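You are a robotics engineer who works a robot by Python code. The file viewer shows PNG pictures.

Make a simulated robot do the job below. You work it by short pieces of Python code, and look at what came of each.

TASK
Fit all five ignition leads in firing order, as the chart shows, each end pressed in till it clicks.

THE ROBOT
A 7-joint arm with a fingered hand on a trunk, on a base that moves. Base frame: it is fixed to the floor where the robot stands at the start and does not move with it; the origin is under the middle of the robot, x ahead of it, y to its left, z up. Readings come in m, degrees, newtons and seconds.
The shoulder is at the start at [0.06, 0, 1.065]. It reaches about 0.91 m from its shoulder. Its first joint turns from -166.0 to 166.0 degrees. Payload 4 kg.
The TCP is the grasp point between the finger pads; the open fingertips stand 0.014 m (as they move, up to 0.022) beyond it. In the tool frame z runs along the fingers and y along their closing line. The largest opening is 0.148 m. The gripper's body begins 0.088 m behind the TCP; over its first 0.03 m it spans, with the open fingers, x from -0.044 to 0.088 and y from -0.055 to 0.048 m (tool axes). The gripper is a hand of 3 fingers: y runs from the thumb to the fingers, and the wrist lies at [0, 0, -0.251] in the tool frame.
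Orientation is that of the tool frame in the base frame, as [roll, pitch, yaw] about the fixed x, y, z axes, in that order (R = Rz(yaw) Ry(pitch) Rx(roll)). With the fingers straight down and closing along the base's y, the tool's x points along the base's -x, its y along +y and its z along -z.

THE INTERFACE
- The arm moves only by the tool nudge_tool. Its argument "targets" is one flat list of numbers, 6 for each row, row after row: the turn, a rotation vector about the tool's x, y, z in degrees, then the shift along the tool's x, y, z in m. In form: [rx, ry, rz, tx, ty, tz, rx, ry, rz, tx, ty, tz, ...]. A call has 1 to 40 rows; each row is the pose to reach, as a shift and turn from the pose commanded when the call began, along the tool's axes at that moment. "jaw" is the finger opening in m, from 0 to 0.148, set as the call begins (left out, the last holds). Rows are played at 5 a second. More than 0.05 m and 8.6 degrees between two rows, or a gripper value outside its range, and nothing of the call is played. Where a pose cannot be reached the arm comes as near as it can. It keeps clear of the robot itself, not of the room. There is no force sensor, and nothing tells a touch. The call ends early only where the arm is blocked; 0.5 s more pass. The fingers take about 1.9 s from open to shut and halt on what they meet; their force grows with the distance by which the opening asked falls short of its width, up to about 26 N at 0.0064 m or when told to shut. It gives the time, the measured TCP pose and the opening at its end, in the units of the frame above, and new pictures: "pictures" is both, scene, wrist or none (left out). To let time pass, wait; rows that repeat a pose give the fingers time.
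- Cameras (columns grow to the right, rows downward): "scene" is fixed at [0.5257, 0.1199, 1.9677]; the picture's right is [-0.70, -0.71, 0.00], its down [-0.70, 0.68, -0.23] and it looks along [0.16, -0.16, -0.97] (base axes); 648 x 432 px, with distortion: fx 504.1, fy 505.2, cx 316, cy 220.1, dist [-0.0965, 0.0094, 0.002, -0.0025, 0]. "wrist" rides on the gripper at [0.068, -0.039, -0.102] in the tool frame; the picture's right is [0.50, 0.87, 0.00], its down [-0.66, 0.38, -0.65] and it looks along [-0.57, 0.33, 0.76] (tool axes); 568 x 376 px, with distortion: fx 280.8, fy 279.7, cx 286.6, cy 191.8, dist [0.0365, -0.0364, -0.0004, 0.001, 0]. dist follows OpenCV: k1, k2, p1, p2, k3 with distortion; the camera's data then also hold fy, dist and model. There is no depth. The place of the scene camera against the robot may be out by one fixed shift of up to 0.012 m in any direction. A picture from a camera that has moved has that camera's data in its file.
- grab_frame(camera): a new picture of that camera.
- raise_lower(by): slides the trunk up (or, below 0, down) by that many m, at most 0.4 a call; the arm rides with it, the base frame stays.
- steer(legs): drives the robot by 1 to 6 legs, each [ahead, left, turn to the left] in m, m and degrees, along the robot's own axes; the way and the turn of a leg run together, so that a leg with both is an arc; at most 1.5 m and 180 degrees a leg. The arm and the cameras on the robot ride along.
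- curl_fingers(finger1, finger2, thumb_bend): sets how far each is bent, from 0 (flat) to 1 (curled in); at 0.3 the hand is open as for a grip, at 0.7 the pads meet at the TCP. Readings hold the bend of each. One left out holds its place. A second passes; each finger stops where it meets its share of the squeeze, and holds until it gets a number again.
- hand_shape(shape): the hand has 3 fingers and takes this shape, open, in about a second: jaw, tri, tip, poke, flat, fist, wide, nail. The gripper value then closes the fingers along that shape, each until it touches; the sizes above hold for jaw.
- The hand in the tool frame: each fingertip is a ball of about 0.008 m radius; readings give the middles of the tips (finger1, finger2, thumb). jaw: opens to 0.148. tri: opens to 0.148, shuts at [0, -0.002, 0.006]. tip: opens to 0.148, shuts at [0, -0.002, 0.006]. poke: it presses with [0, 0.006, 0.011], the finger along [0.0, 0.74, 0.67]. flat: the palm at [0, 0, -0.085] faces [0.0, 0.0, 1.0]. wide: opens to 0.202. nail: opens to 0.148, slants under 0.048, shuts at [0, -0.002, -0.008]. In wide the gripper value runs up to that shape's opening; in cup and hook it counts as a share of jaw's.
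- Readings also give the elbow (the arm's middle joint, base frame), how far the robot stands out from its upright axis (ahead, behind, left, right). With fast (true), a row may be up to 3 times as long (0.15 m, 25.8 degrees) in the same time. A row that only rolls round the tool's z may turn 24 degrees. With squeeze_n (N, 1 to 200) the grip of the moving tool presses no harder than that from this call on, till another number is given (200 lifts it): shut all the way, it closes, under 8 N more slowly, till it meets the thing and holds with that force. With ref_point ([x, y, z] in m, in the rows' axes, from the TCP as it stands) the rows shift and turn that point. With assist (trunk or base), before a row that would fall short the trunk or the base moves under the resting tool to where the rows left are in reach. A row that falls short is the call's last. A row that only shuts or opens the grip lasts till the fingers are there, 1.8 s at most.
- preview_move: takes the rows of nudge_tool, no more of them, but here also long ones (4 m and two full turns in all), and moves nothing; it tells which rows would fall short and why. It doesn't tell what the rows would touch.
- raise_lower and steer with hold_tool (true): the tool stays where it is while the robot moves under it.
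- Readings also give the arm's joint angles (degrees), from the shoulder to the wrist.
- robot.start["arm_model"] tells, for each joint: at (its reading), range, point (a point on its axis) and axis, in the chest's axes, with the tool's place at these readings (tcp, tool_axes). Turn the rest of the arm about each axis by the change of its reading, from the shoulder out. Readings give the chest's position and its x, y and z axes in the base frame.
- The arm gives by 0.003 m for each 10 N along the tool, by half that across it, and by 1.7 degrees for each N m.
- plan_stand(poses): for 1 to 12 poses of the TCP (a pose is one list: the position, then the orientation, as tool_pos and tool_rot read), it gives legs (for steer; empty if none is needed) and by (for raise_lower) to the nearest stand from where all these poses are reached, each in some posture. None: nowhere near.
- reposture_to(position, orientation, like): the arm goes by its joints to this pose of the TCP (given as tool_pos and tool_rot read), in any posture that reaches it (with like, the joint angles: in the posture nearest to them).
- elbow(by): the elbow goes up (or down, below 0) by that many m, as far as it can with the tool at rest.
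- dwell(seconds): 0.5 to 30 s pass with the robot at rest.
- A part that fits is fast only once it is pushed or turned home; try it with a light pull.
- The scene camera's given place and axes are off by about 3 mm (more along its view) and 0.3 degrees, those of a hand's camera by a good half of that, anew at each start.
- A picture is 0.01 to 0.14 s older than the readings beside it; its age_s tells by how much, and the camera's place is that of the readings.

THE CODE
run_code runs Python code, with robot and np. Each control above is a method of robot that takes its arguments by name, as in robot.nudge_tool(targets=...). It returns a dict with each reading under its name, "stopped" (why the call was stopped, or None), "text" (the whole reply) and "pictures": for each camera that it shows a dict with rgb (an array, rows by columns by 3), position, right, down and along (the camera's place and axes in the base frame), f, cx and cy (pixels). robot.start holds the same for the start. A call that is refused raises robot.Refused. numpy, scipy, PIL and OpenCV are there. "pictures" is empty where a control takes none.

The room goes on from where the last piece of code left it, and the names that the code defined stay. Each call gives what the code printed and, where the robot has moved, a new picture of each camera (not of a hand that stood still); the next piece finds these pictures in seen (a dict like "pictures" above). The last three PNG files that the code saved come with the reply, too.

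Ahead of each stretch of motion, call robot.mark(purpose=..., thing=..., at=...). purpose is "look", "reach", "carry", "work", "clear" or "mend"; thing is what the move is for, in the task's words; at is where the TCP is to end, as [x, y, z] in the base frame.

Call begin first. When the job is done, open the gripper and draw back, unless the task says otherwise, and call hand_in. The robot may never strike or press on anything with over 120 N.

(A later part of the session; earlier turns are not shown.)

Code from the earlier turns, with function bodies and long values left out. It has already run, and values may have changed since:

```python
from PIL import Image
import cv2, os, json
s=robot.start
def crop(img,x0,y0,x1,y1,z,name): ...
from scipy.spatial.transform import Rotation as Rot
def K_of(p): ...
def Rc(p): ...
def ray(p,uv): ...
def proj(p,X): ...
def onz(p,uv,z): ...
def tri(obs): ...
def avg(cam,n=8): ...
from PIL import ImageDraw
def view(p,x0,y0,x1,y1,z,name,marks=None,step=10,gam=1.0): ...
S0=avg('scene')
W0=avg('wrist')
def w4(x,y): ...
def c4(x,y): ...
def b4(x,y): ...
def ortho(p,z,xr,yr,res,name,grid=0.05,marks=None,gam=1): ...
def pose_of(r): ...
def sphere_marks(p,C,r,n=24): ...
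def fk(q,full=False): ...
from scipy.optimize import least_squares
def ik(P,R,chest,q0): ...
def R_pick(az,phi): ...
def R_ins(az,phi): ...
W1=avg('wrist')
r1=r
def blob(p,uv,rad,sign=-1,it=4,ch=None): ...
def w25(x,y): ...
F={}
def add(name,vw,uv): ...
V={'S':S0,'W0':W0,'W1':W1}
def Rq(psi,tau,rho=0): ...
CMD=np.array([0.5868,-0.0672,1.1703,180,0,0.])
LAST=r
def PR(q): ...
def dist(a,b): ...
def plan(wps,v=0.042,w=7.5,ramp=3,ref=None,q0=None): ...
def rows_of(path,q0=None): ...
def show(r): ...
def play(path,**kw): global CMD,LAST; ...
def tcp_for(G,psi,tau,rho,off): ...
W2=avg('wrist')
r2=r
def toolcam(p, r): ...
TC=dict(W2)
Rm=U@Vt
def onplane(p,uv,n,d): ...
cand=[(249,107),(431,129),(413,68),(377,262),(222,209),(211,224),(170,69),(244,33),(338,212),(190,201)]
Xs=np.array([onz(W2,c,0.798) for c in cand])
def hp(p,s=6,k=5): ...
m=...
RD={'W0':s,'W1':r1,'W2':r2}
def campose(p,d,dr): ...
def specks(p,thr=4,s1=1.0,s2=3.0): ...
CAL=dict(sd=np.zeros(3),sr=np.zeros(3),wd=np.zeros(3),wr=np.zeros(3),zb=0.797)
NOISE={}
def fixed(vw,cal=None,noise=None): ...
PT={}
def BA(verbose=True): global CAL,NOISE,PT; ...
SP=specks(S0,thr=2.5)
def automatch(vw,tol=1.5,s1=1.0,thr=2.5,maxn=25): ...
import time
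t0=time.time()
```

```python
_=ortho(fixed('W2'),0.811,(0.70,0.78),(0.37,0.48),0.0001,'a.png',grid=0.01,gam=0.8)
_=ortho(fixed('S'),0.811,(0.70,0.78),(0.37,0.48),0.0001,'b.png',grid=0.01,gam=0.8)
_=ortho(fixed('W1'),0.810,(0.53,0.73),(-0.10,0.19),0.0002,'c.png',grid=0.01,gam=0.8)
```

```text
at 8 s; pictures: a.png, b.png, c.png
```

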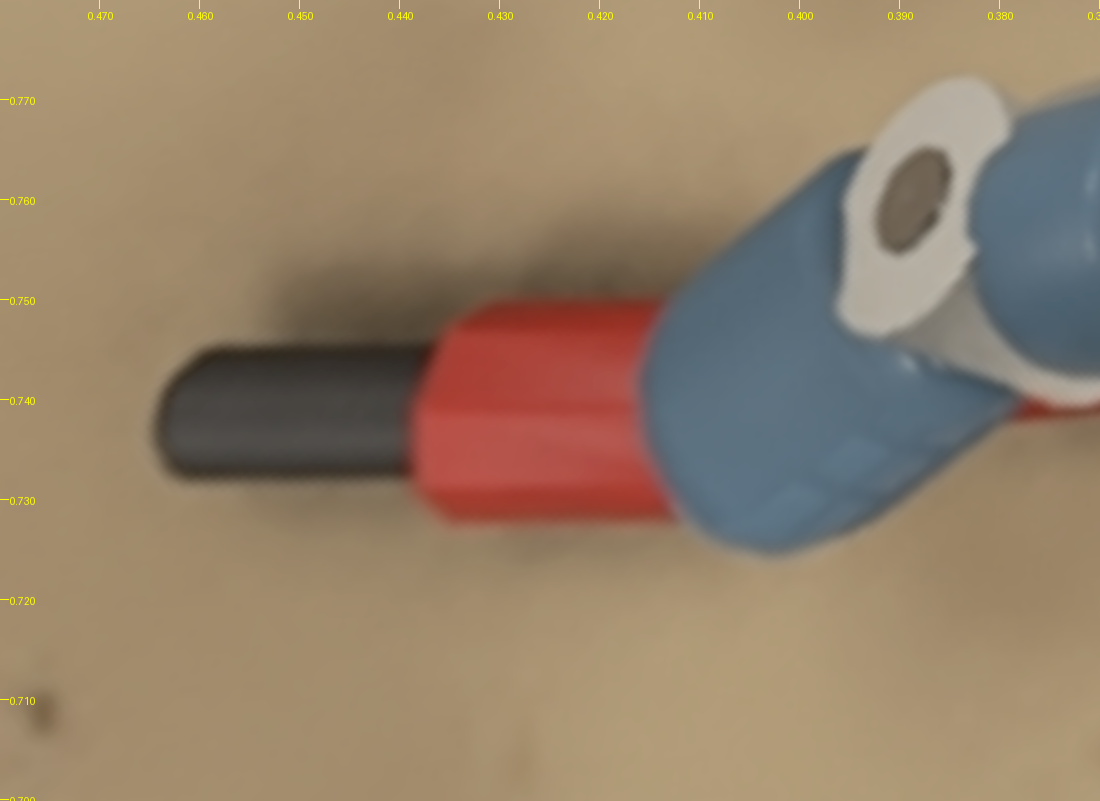

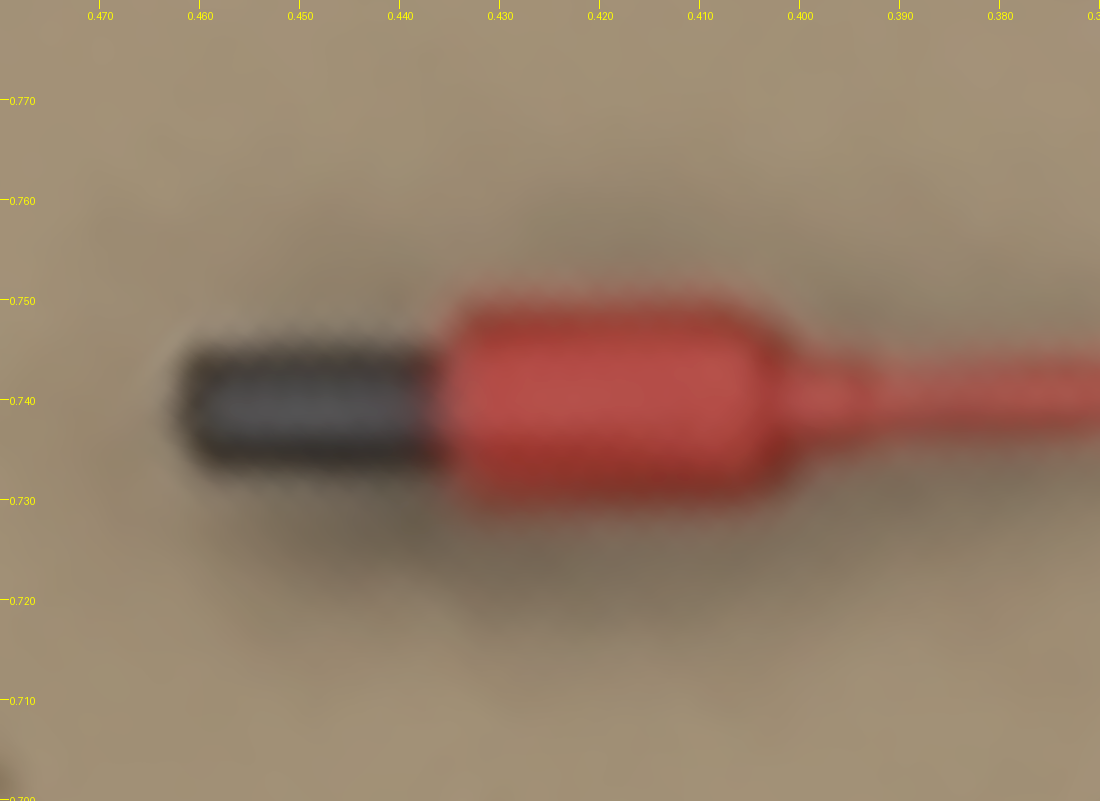

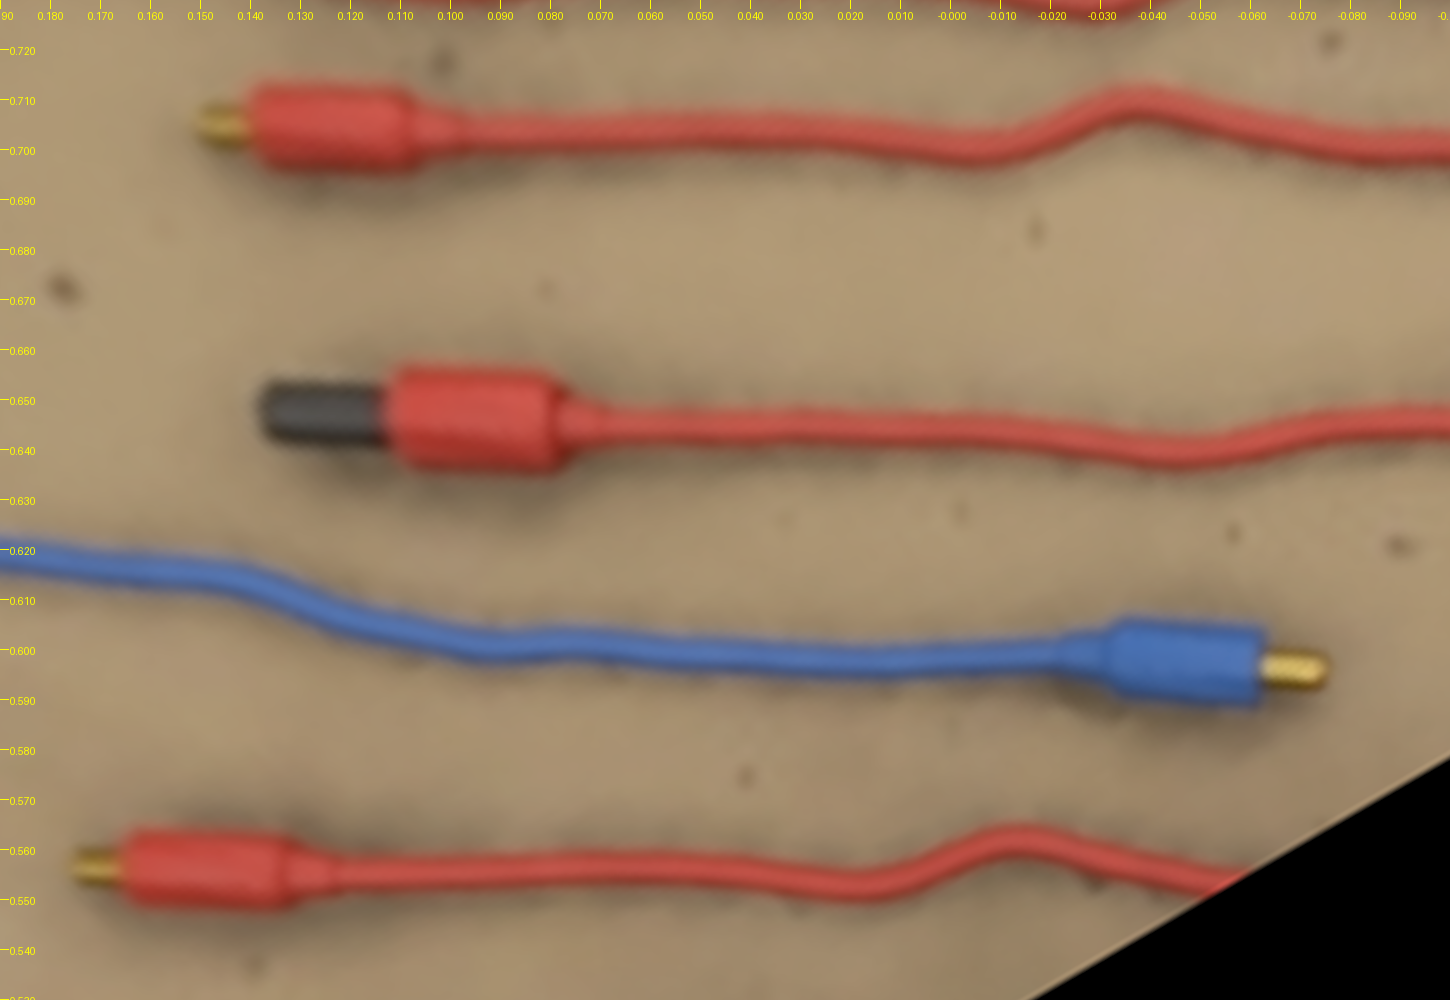

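```python
MOUNT=np.array([0.0683,-0.0391,-0.1023])
def truetcp(vw):
    R=pose_of(RD[vw])[1]; return V[vw]['position']+NOISE.get(vw,np.zeros(6))[:3]-R@MOUNT
print(truetcp('W2')-CMD[:3], truetcp('W1')-np.array([0.5868,-0.0672,1.1703]))
BIAS=0.7*(truetcp('W2')-CMD[:3])+0.3*(pose_of(r2)[0]-CMD[:3]); print(BIAS)
PHI=36
PIN=np.array([0,0.0100,0.006])
G=np.array([0.7395,0.410,CAL['zb']+0.0095])
g=tcp_for(G-BIAS,0,90-PHI,0,PIN)
up=g.copy(); up[2]+=0.022; up[1]-=0.003
path=plan([up,g],v=0.02,w=4,ramp=3); print(len(path),g)
robot.mark(purpose='reach',thing='plug boot of ignition lead 1',at=list(g[:3]))
r=play(path,jaw=0.029)
W3=avg('wrist');S3=avg('scene');r3=r
mk=np.vstack([sphere_marks(TC,np.array(c),0.008) for c in r['fingertips']])
view(W3,170,60,410,260,5,'a.png',gam=0.8)
view(S3,110,290,240,400,8,'b.png',gam=0.8)
```

```text
[-0.0012  0.0014  0.0004] [-0.0002  0.0013  0.0003]
[-0.0014  0.0013 -0.0001]
6 [ 0.7409  0.4097  0.8225  0.     54.      0.    ]
t 9.6 stopped None pos [0.7399 0.4106 0.823 ] err mm [-1.   0.9  0.5] rot err [ 0.  -0.1  0. ] open 0.0274 bend [0.62, 0.62, 0.63] 
 tips [[0.0196, 0.0106, 0.006], [-0.0193, 0.0108, 0.006], [0.0001, -0.0229, 0.0061]] 
 q [-26.5, 61.8, 1.8, 77.6, 81.0, 45.3, 52.7] chest [0.1905, -0.0497, 1.0642]
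at 10 s; pictures: scene, wrist, a.png, b.png
```

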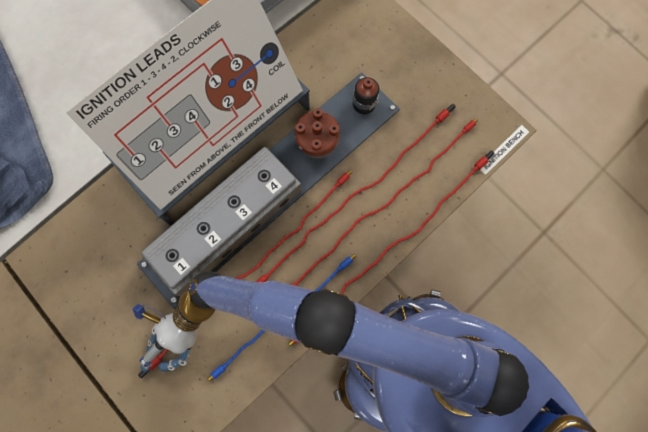

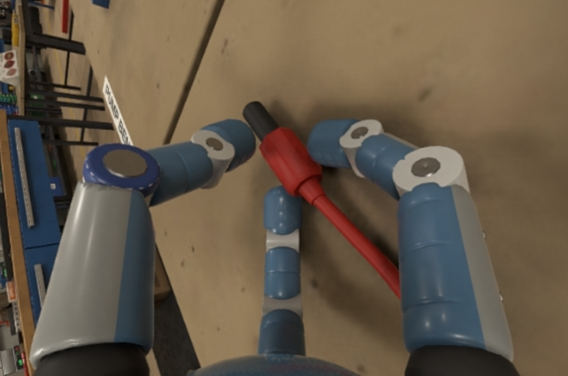

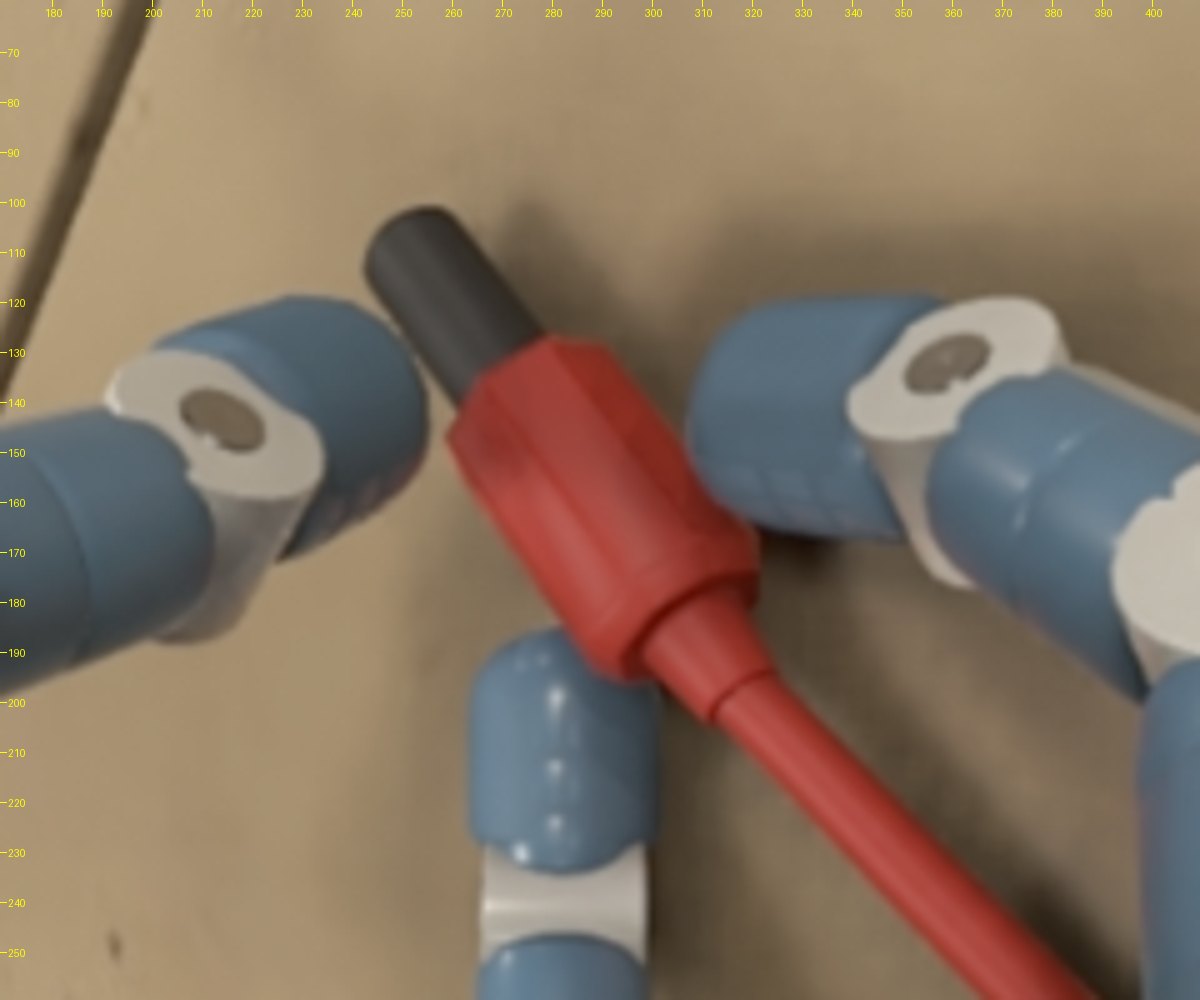

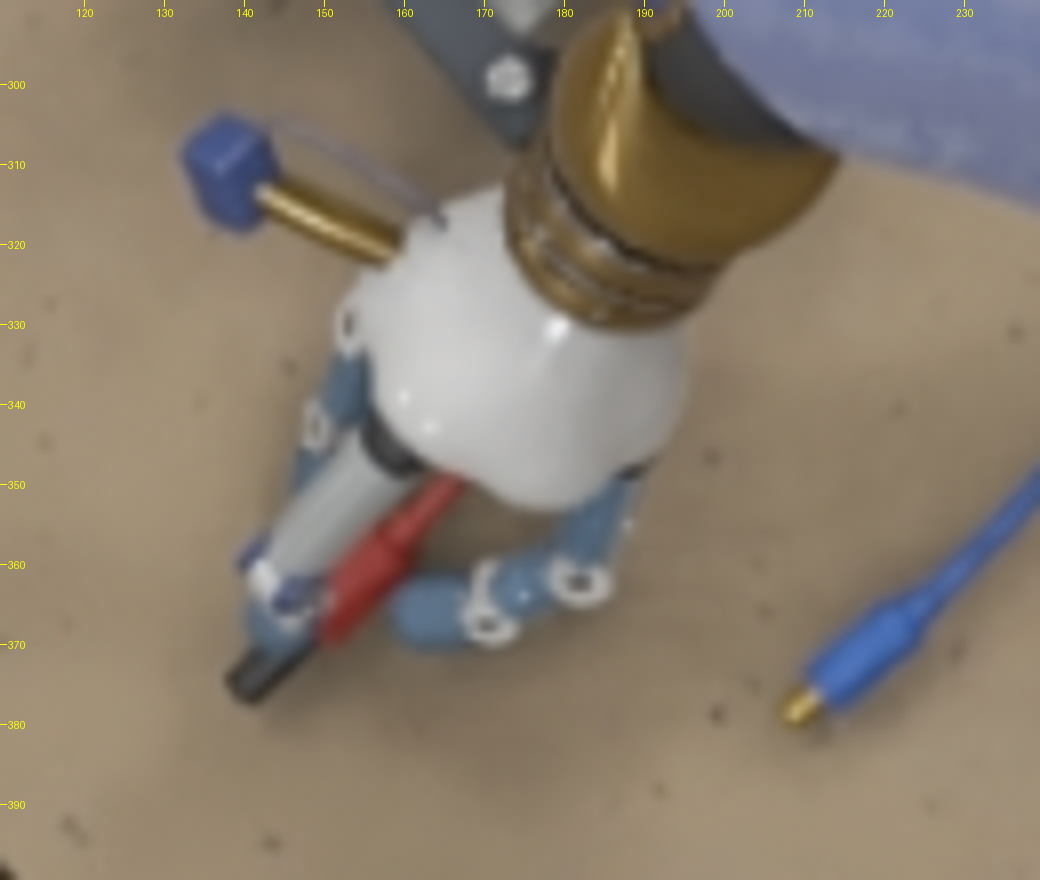

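```python
from scipy.spatial import ConvexHull
def toolcam_fixed(p):
    q=dict(p); q['position']=MOUNT.copy(); q['right'],q['down'],q['along']=Rm
    return campose(q,CAL['wd'],CAL['wr'])
DIM={'plug':dict(rn=0.006,ln=0.026,rb=0.0100,lb=0.030),'cap':dict(rn=0.0035,ln=0.014,rb=0.0080,lb=0.028)}
def frame(a):
    a=a/np.linalg.norm(a); e1=np.array([1,0,0.])-a*a[0]
    if np.linalg.norm(e1)<0.3: e1=np.array([0,1,0.])-a*a[1]
    e1/=np.linalg.norm(e1); return a,e1,np.cross(a,e1)
def boot_parts(Sh,a,roll,D):
    a,e1,e2=frame(a)
    def ring(s,r,n,ph=0):
        t=ph+np.arange(n)*2*np.pi/n; return Sh+a*s+r*(np.outer(np.cos(t),e1)+np.outer(np.sin(t),e2))
    ph=np.radians(roll+22.5)
    body=np.vstack([ring(0,D['rb'],8,ph),ring(-D['lb'],D['rb'],8,ph)])
    nose=np.vstack([ring(0,D['rn'],24),ring(D['ln']-0.001,D['rn'],24),ring(D['ln'],D['rn']-0.001,24)])
    return body,nose
def sil(cam,parts,step=2.0):
    """silhouette samples: (part, i, j, t)"""
    uv=[proj(cam,P) for P in parts]; hs=[ConvexHull(u).vertices for u in uv]; out=[]
    for k,(u,h) in enumerate(zip(uv,hs)):
        other=uv[1-k][hs[1-k]].astype(np.float32)
        for i,j in zip(h,np.roll(h,-1)):
            L=np.linalg.norm(u[j]-u[i]); n=max(1,int(L/step))
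            if k==0 and i>=8 and j>=8: continue
            for t in (np.arange(n)+.5)/n:
                x=u[i]*(1-t)+u[j]*t
                if k==1 and cv2.pointPolygonTest(other,(float(x[0]),float(x[1])),True)>-2: continue
                d=(u[j]-u[i])/L; out.append((k,i,j,t,np.array([d[1],-d[0]]),min(1,L/step)))
    return out
def sample(img,pts): 
    pts=np.array(pts,np.float32); return cv2.remap(img,pts[...,0],pts[...,1],cv2.INTER_CUBIC)
def isfinger(c): return (c[2]>c[0]+8)&(c[1]>0.72*c[2])
def find_edges(cam,parts,rng):
    img=cam['rgb'].astype(np.float32); uv=[proj(cam,P) for P in parts]; E=[]
    ss=np.arange(-rng-1,rng+1.01,0.25)
    for k,i,j,t,n,w in sil(cam,parts):
        x=uv[k][i]*(1-t)+uv[k][j]*t; tg=np.array([-n[1],n[0]])
        pr=sample(img,[x+np.outer(ss,n)+o*tg for o in(-0.5,0,0.5)]).mean(0)
        g=np.linalg.norm(pr[4:]-pr[:-4],axis=1); sm=ss[2:-2]; g2=g*np.exp(-(sm/(1.5*rng))**2); m=g2.argmax()
        if m<2 or m>len(g)-3 or g[m]<9: continue
        ww=np.clip(g[m-2:m+3]-0.7*g[m],0,None); s0=(ww*sm[m-2:m+3]).sum()/ww.sum()
        cin=sample(img,[[x+n*(s0-2)]])[0,0]
        if isfinger(cin): continue
        E.append((k,i,j,t,n,x+n*s0,w))
    return E
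def fit_boot(cams,Sh,a,roll,D,prior=None,freedim=False,rngs=(4,3,2,1.5,1.5)):
    a0,e1,e2=frame(np.array(a,float)); keys=['rn','ln','rb','lb']
    x=np.r_[Sh,0,0,roll/1000.,[D[k] for k in keys]]; x00=x.copy()
    def un(x): 
        aa=a0+e1*x[3]*30+e2*x[4]*30; return x[:3],aa/np.linalg.norm(aa),x[5]*1000,dict(zip(keys,x[6:]))
    for rng in rngs:
        Es=[find_edges(c,boot_parts(*un(x)),rng) for c in cams]
        def res(x):
            P=boot_parts(*un(x)); out=[]
            for c,E in zip(cams,Es):
                uv=[proj(c,p) for p in P]
                e=np.array([np.sqrt(w)*(uv[k][i]*(1-t)+uv[k][j]*t-y)@n for k,i,j,t,n,y,w in E])/0.5
                out.append(e/(1+e**2)**0.25)
            out.append((x[6:]-x00[6:])/(0.002 if freedim else 1e-6)); out.append([(x[5]-x00[5])/0.015]); out.append((x[:5]-x00[:5])/0.01)
            if prior: out.append(prior(*un(x)))
            return np.concatenate(out)
        o=least_squares(res,x,x_scale=0.001); x=o.x
    cov=np.linalg.inv(o.jac.T@o.jac)
    return (*un(x),Es,np.sqrt(np.diag(cov))*1000)
def draw_boot(cam,fit,box,z,name,extra=None,gam=0.8,idx=0):
    Sh,a,roll,D=fit[:4]; P=boot_parts(Sh,a,roll,D); uv=[proj(cam,p) for p in P]
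    view(cam,*box,z,name,gam=gam); im=Image.open(name); d=ImageDraw.Draw(im)
    T=lambda u:((u[0]-box[0]+.5)*z,(u[1]-box[1]+.5)*z)
    for u in uv:
        h=ConvexHull(u).vertices; d.line([T(u[i]) for i in list(h)+[h[0]]],fill=(0,255,0))
    for i in range(8): d.line([T(uv[0][i]),T(uv[0][i+8])],fill=(0,140,0))
    if len(fit)>4:
        for e in fit[4][idx]: X,Y=T(e[5]); d.ellipse([X-1,Y-1,X+1,Y+1],fill=(255,255,0))
    for e in (extra if extra is not None else []): X,Y=T(e); d.ellipse([X-2,Y-2,X+2,Y+2],fill=(0,255,255))
    im.save(name)
V['W3']=W3;RD['W3']=r3
print(automatch('W3',3.0,1.8,1.5)); BA()
zb=CAL['zb']
f3=fit_boot([fixed('W3'),fixed('W2')],np.array([0.7395,0.4345,zb+0.0093]),[0,1,0],0,DIM['plug'],freedim=True,prior=lambda S,a,r,D:[a[2]/0.01,r/2])
print(f3[:4],f3[5])
draw_boot(fixed('W3'),f3,(220,85,340,215),8,'a.png')
draw_boot(fixed('W2'),f3,(250,65,370,195),8,'b.png',idx=1)
P=truetcp('W3');R=pose_of(r3)[1]
print('tips world',[P+R@np.array(t) for t in r3['fingertips']], P-CMD[:3])
```

```text
7
{'sd': array([-1.5, -0.5, -3.9]), 'sr': array([ 1.3,  0.3, -2.5]), 'wd': array([ 0.4,  1.4, -1.5]), 'wr': array([-2.5, -0.3, -3.5]), 'zb': np.float64(801.4)} cost 20.153483260346675
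S 53 rms 0.1 [0. 0. 0. 0. 0. 0.] []
W0 37 rms 0.11 [ 0.1  0.4 -0.2  0.7 -0.2  0. ] []
W1 32 rms 0.11 [-0.2 -0.1  0.7 -0.1 -0.2  0.6] []
W2 18 rms 0.07 [ 0.1 -0.1 -0.4  0.1 -0.4 -0.2] []
W3 7 rms 0.08 [ 0.  -0.2  0.  -0.1 -0.2  0.1] []
p1 [0.8653 0.2203 0.8977]
p2 [0.8623 0.1325 0.8977]
p3 [0.8595 0.0446 0.8977]
p4 [ 0.8561 -0.0435  0.8976]
t1 [ 0.8787 -0.1777  0.9122]
t4 [ 0.8234 -0.2302  0.9122]
t2 [ 0.825  -0.1761  0.9122]
tc [ 0.8509 -0.2036  0.9243]
(array([0.7389, 0.4335, 0.8108]), array([-0.0088,  1.    , -0.002 ]), np.float64(-0.41583323062041083), {'rn': np.float64(0.006322897818137081), 'ln': np.float64(0.027677444438841), 'rb': np.float64(0.010280526778365164), 'lb': np.float64(0.02996296033005469)}) [0.1226 0.1892 0.2093 0.159  0.2516 1.0731 0.0431 0.2564 0.0466 1.9998]
tips world [array([0.7593, 0.4093, 0.8107]), array([0.7204, 0.4092, 0.8104]), array([0.7398, 0.4291, 0.8377])] [-0.0012  0.0009  0.0002]
at 10 s; pictures: a.png, b.png
```

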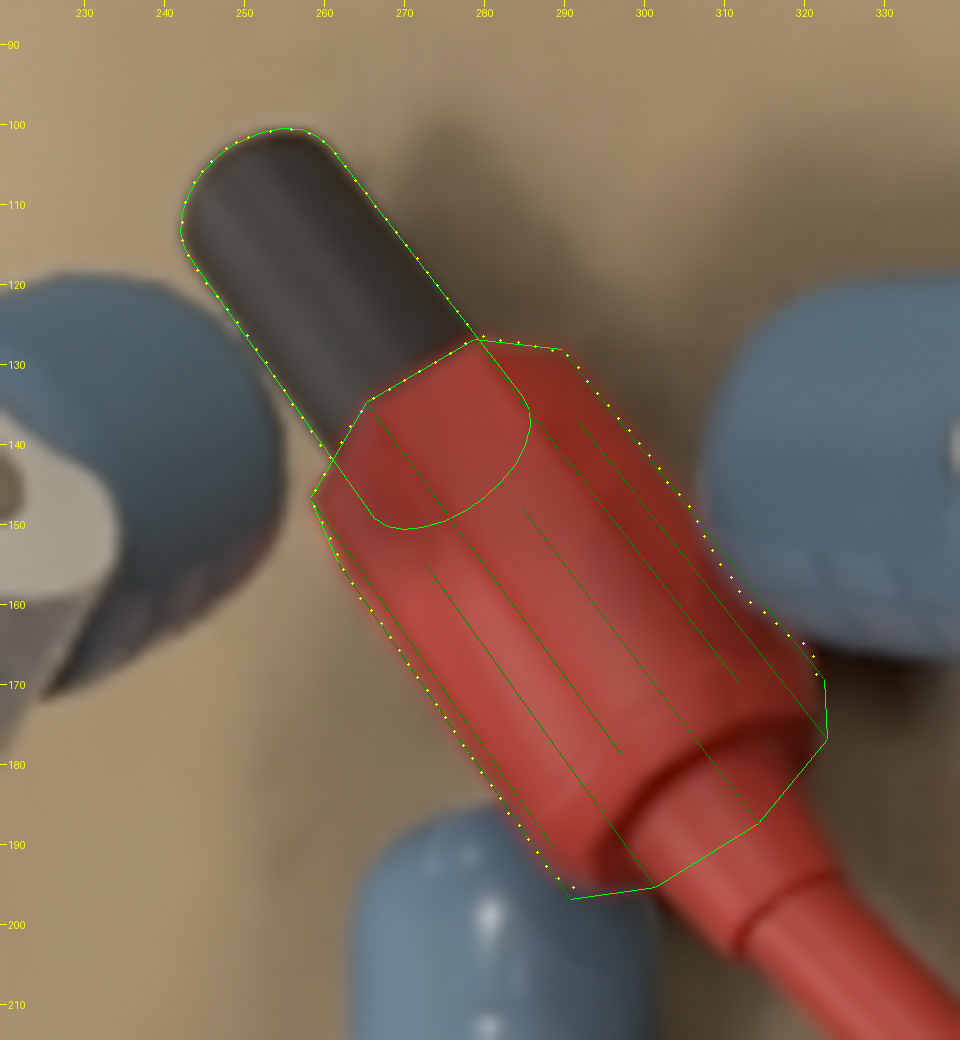

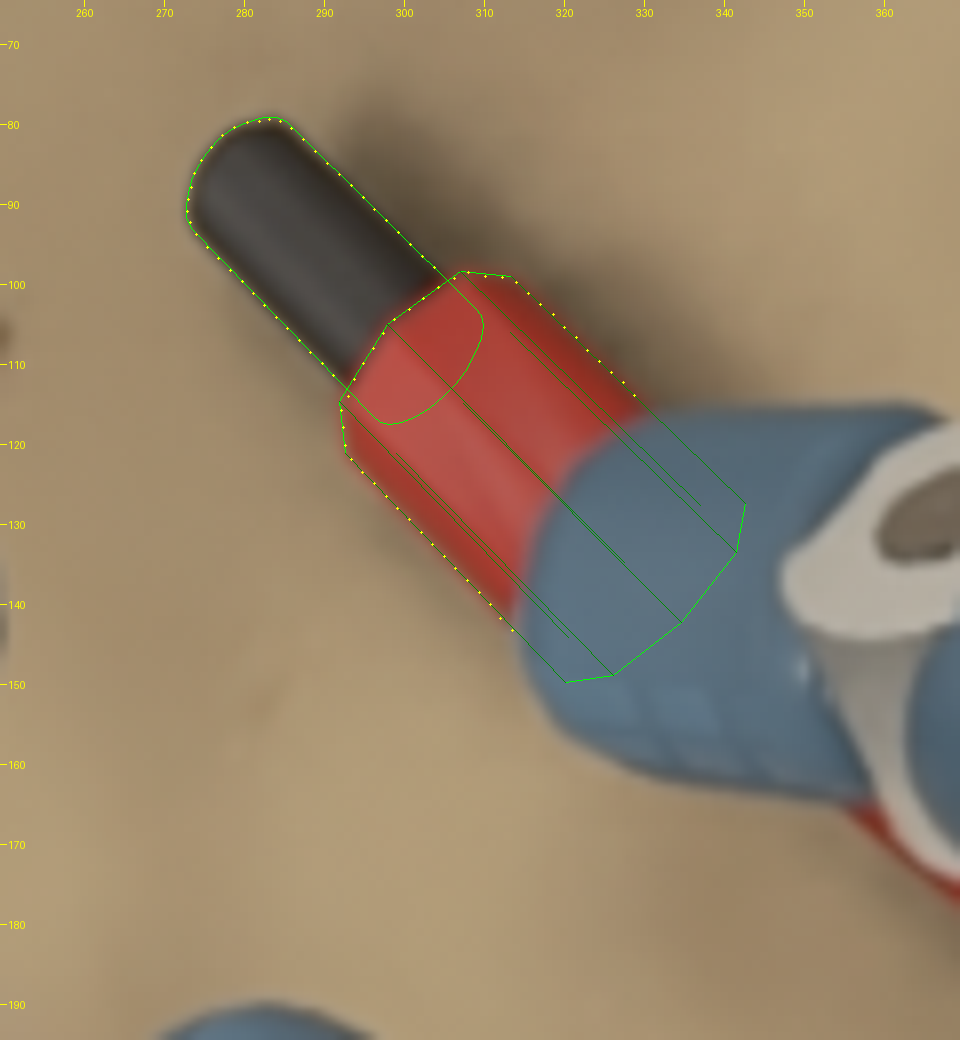

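```python
DIM['plug']=dict(rn=0.0063,ln=0.0277,rb=0.01028,lb=0.028)
def bend(rr): return 0.3+(0.082-rr)/0.185
r=robot.curl_fingers(finger1=0.7,finger2=0.7,thumb_bend=bend(0.0125)); show(r); print(r['text'])
W4=avg('wrist'); r4=r
def tofr(vw,X,vec=False):
    R=pose_of(RD[vw])[1]; return R.T@(np.array(X)-(0 if vec else truetcp(vw)))
Sh0=tofr('W3',f3[0]); a0=tofr('W3',f3[1],True); print(Sh0,a0)
c=toolcam_fixed(W4); f4=fit_boot([c],Sh0,a0,0,DIM['plug']); print(f4[:3],f4[5])
draw_boot(c,f4,(200,85,360,225),7,'a.png')
```

```text
t 10.7 stopped None pos [0.7399 0.4106 0.823 ] err mm [-1.   0.9  0.5] rot err [ 0.  -0.1  0. ] open 0.0105 bend [0.64, 0.64, 0.67] 
 tips [[0.015, 0.0059, 0.01], [-0.0146, 0.0062, 0.0109], [0.0, -0.014, 0.0062]] 
 q [-26.5, 61.8, 1.7, 77.7, 81.0, 45.3, 52.8] chest [0.1906, -0.0497, 1.0642]
t: 10.7
tool_pos: [0.7399, 0.4106, 0.823]
tool_rot: [-126.0, -0.1, 0.0]
opening: 0.0105
shape: fingers
bend: [0.64, 0.64, 0.67]
fingertips: [[0.015, 0.0059, 0.01], [-0.0146, 0.0062, 0.0109], [0.0, -0.014, 0.0062]]
joint angles: [-26.5, 61.8, 1.7, 77.7, 81.0, 45.3, 52.8]
elbow: [0.5296, 0.0901, 1.1947]
trunk travel left (down, up): [-0.5, 0.09]
robot x, y, heading: [0.1917, -0.0458, -0.1]
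stands out: [0.644, 0.341, 0.482, 0.306]
chest position: [0.1906, -0.0497, 1.0642]
chest axes: [[1.0, 0.0005, -0.0001], [-0.0005, 1.0, -0.0002], [0.0001, 0.0002, 1.0]]
[-0.0008 -0.0038  0.0255] [-0.0088 -0.5861  0.8102]
(array([-0.0008, -0.0058,  0.0291]), array([ 0.1012, -0.6415,  0.7604]), np.float64(-8.283889276585715)) [0.7328 0.3168 1.5191 0.3746 0.561  2.2409 0.001  0.001  0.001  0.001 ]
at 11 s; pictures: scene, wrist, a.png
```

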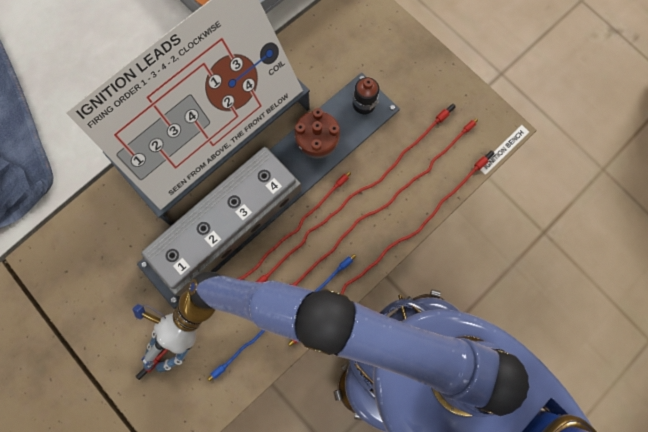

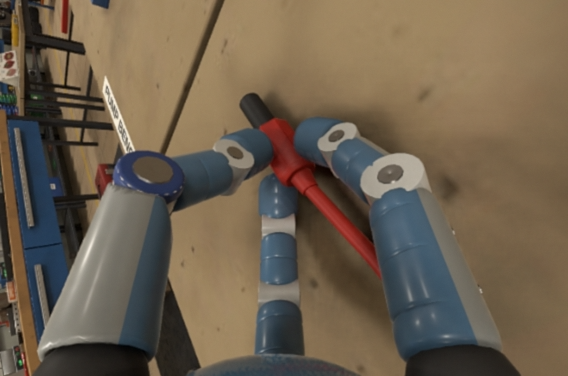

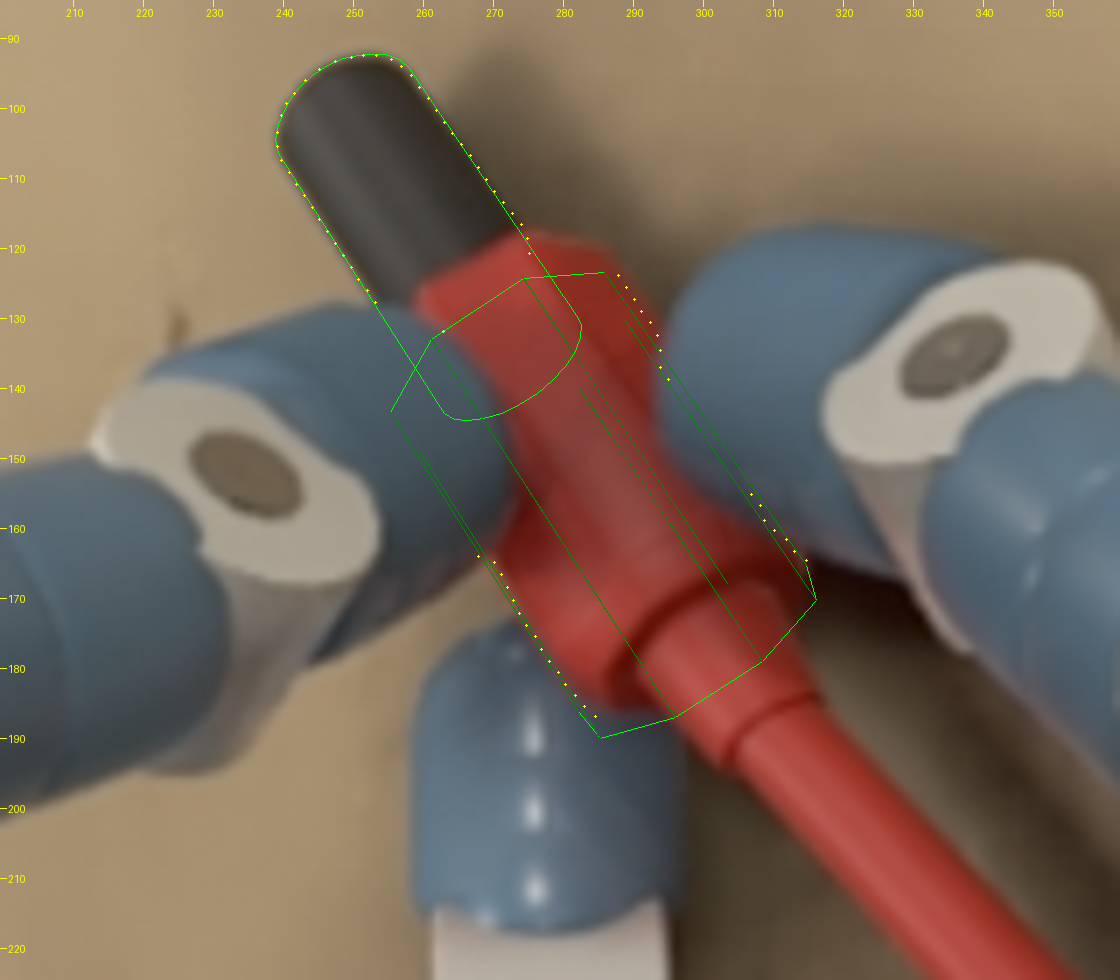

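```python
def pinch_prior(tips,sig=0.0005):
    t=np.array(tips); M=(t[0]+t[1])/2
    def pr(S,a,r,D):
        d=M-S; d=d-a*(d@a); return np.r_[d[0]/sig,d[1:]/0.002,a[0]/0.05]
    return pr
def score(f,cams):
    P=boot_parts(*f[:4]); sc=0
    for c,E in zip(cams,f[4]):
        uv=[proj(c,p) for p in P]
        sc+=sum(w*np.exp(-((uv[k][i]*(1-t)+uv[k][j]*t-y)@n/0.5)**2) for k,i,j,t,n,y,w in E)
    return sc
def fit_hand(W,r,kind,ds=(0.022,0.025),phis=(28,36,44),roll=0,name='a.png'):
    c=toolcam_fixed(W); t=np.array(r['fingertips']); M=(t[0]+t[1])/2; best=None
    for d in ds:
        for ph in phis:
            a=np.array([0,-np.sin(np.radians(ph)),np.cos(np.radians(ph))])
            try: f=fit_boot([c],M+a*d,a,roll,DIM[kind],prior=pinch_prior(t),rngs=(5,3,2,1.5))
            except Exception as e: continue
            sc=score(f,[c])
            if best is None or sc>best[0]: best=(sc,f)
    sc,f=best; S,a=f[:2]; d=S-M
    print('score',round(sc,1),'shoulder',S,'axis',a,'phi',round(np.degrees(np.arctan2(-a[1],a[2])),1),'side',round(np.degrees(np.arcsin(a[0])),1),'roll',round(f[2],1),'pinch->shoulder',round(d@a*1000,1),'off',np.round((d-a*(d@a))*1000,1),'sd',np.round(f[5][:5],2))
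    if name: draw_boot(c,f,(200,75,360,215),7,name)
    return f
f4=fit_hand(W4,r4,'plug')
robot.mark(purpose='carry',thing='plug boot of ignition lead 1',at=[0.865,0.22,0.93])
q=CMD.copy(); q[2]+=0.05; q[1]-=0.01
r=play(plan([q],v=0.02))
W5=avg('wrist'); r5=r
f5=fit_hand(W5,r5,'plug',phis=(20,28,36,44),name='b.png')
```

```text
score 61.7 shoulder [ 0.0004 -0.0075  0.0297] axis [ 0.0018 -0.5613  0.8276] phi 34.1 side 0.1 roll -0.2 pinch->shoulder 23.5 off [ 0.2 -0.3 -0.2] sd [0.31 0.11 0.69 0.14 0.19]
t 12.0 stopped None pos [0.7401 0.4007 0.8721] err mm [-0.8  1.  -0.4] rot err [ 0.  -0.2  0. ] open 0.0105 bend [0.64, 0.64, 0.67] 
 tips [[0.015, 0.0059, 0.01], [-0.0146, 0.0062, 0.0109], [0.0, -0.014, 0.0062]] 
 q [-27.2, 54.9, -0.7, 81.1, 79.2, 47.8, 56.9] chest [0.1917, -0.0482, 1.0634]
score 71.8 shoulder [ 0.0003 -0.0087  0.029 ] axis [ 0.0011 -0.6146  0.7888] phi 37.9 side 0.1 roll 0.2 pinch->shoulder 23.7 off [ 0.  -0.2 -0.1] sd [0.29 0.1  0.64 0.13 0.18]
at 12 s; pictures: scene, wrist, a.png, b.png
```

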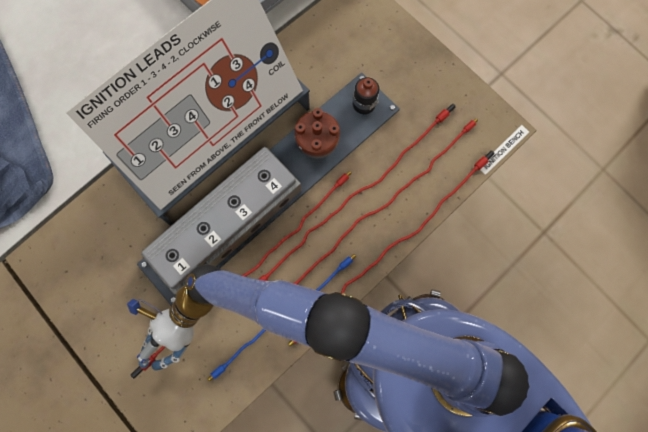

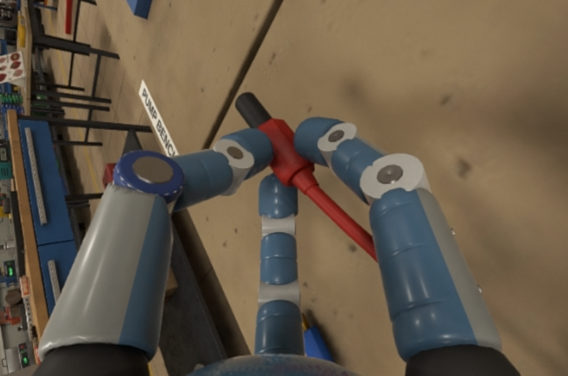

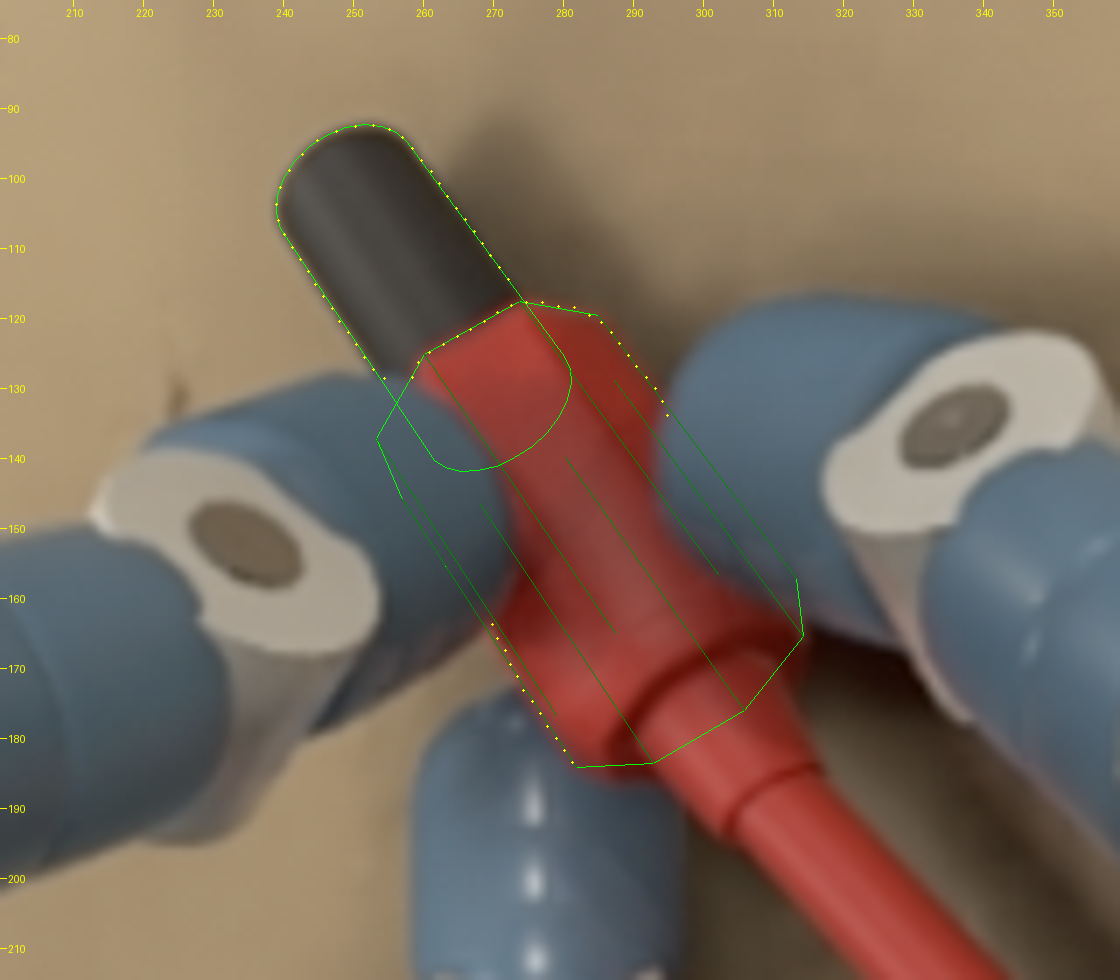

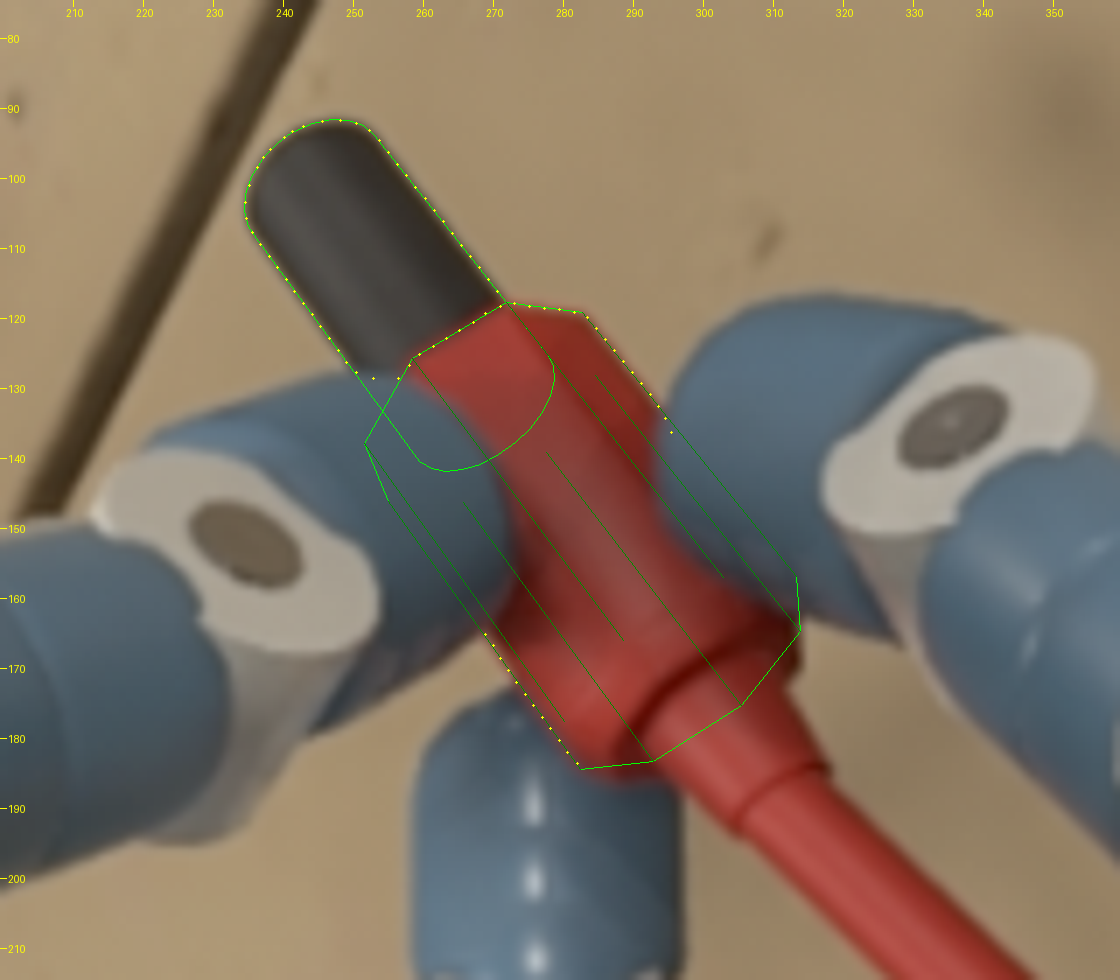

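```python
r=robot.curl_fingers(thumb_bend=0.70); show(r)
W6=avg('wrist'); r6=r
f6=fit_hand(W6,r6,'plug',phis=(12,20,28,36),name='a.png')
```

```text
t 12.9 stopped None pos [0.7403 0.4004 0.8723] err mm [-0.6  0.7 -0.2] rot err [ 0.  -0.1  0. ] open 0.0073 bend [0.63, 0.63, 0.7] 
 tips [[0.0155, 0.0079, 0.0111], [-0.015, 0.008, 0.0105], [0.0002, -0.0084, 0.0066]] 
 q [-27.2, 55.0, -0.7, 81.0, 79.2, 47.8, 57.0] chest [0.1918, -0.0481, 1.0634]
score 68.2 shoulder [ 0.0001 -0.0064  0.0294] axis [-0.003  -0.5979  0.8015] phi 36.7 side -0.2 roll 0.5 pinch->shoulder 23.5 off [-0.  -0.3 -0.2] sd [0.3  0.11 0.64 0.13 0.18]
at 13 s; pictures: scene, wrist, a.png
```

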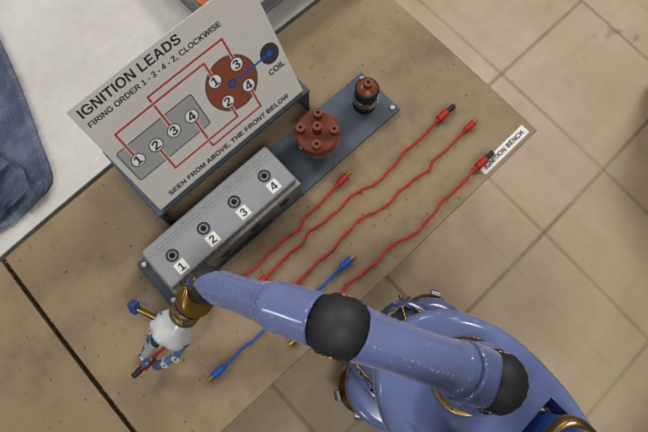

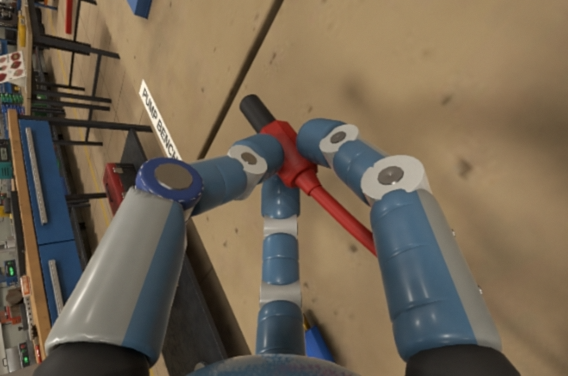

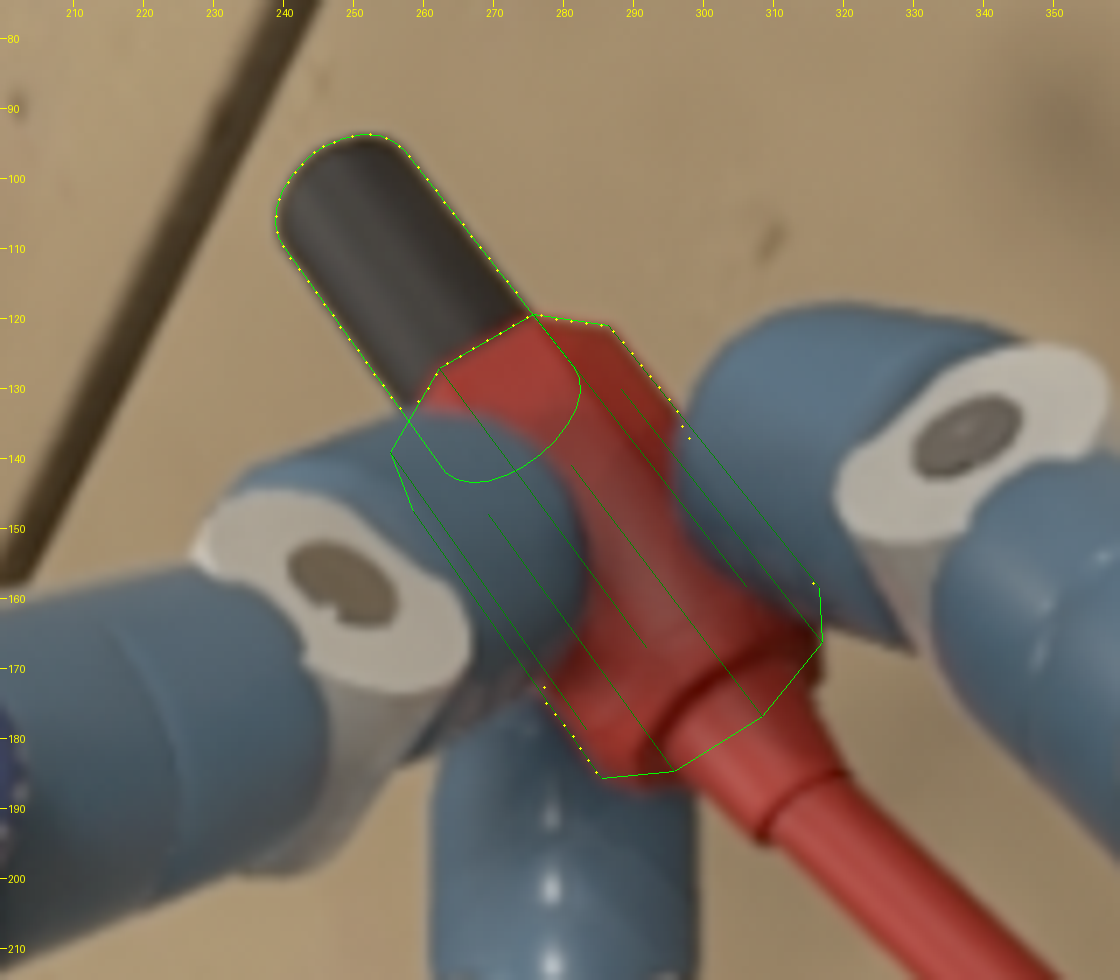

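```python
def tip_of(f): return f[0]+f[1]*f[3]['ln']
def upright(f,psi):
    o=least_squares(lambda x:(Rq(psi,x[0],x[1])@f[1])-[0,0,-1],[-36,0]); return o.x
def place(X,psi,f):
    ta,ro=upright(f,psi); return tcp_for(np.array(X)-BIAS,psi,ta,ro,tip_of(f))
def check(path):
    pv=robot.preview_move(targets=rows_of(path[:40])); print(len(path),pv['text'].split('\n')[0]); return pv
BIAS=np.array([-0.001,0.0009,0.0])
T=tip_of(f6)
h=place(PT['p1']+[0,0,0.014],50,f6); h2=place(PT['p1']+[-0.004,0.004,0.045],50,f6)
via=tcp_for([0.79,0.34,0.95],22,10,0,T)
path=plan([via,h2,h],ref=T); check(path); print(h)
print(ik(*PR(h),np.array([0.191,-0.05,1.065]),np.array(LAST['joint angles'])))
```

```text
17 would fall short: row 8, 9, 10, 11, 12, 13, 14 (row 8: the arm is stretched; short by 0.015 m and 7.0 degrees; another posture of the arm reaches the last pose; with assist the robot looks for a place from which the rows are in reach)
[  0.8566   0.2272   0.9668  50.     -36.7213  -0.1737]
(array([-45.7789,  56.19  , -19.7692,  52.2372, -21.1749,  64.8738,  83.616 ]), np.float64(0.0029026467906407955))
at 13 s; pictures: scene, wrist
```

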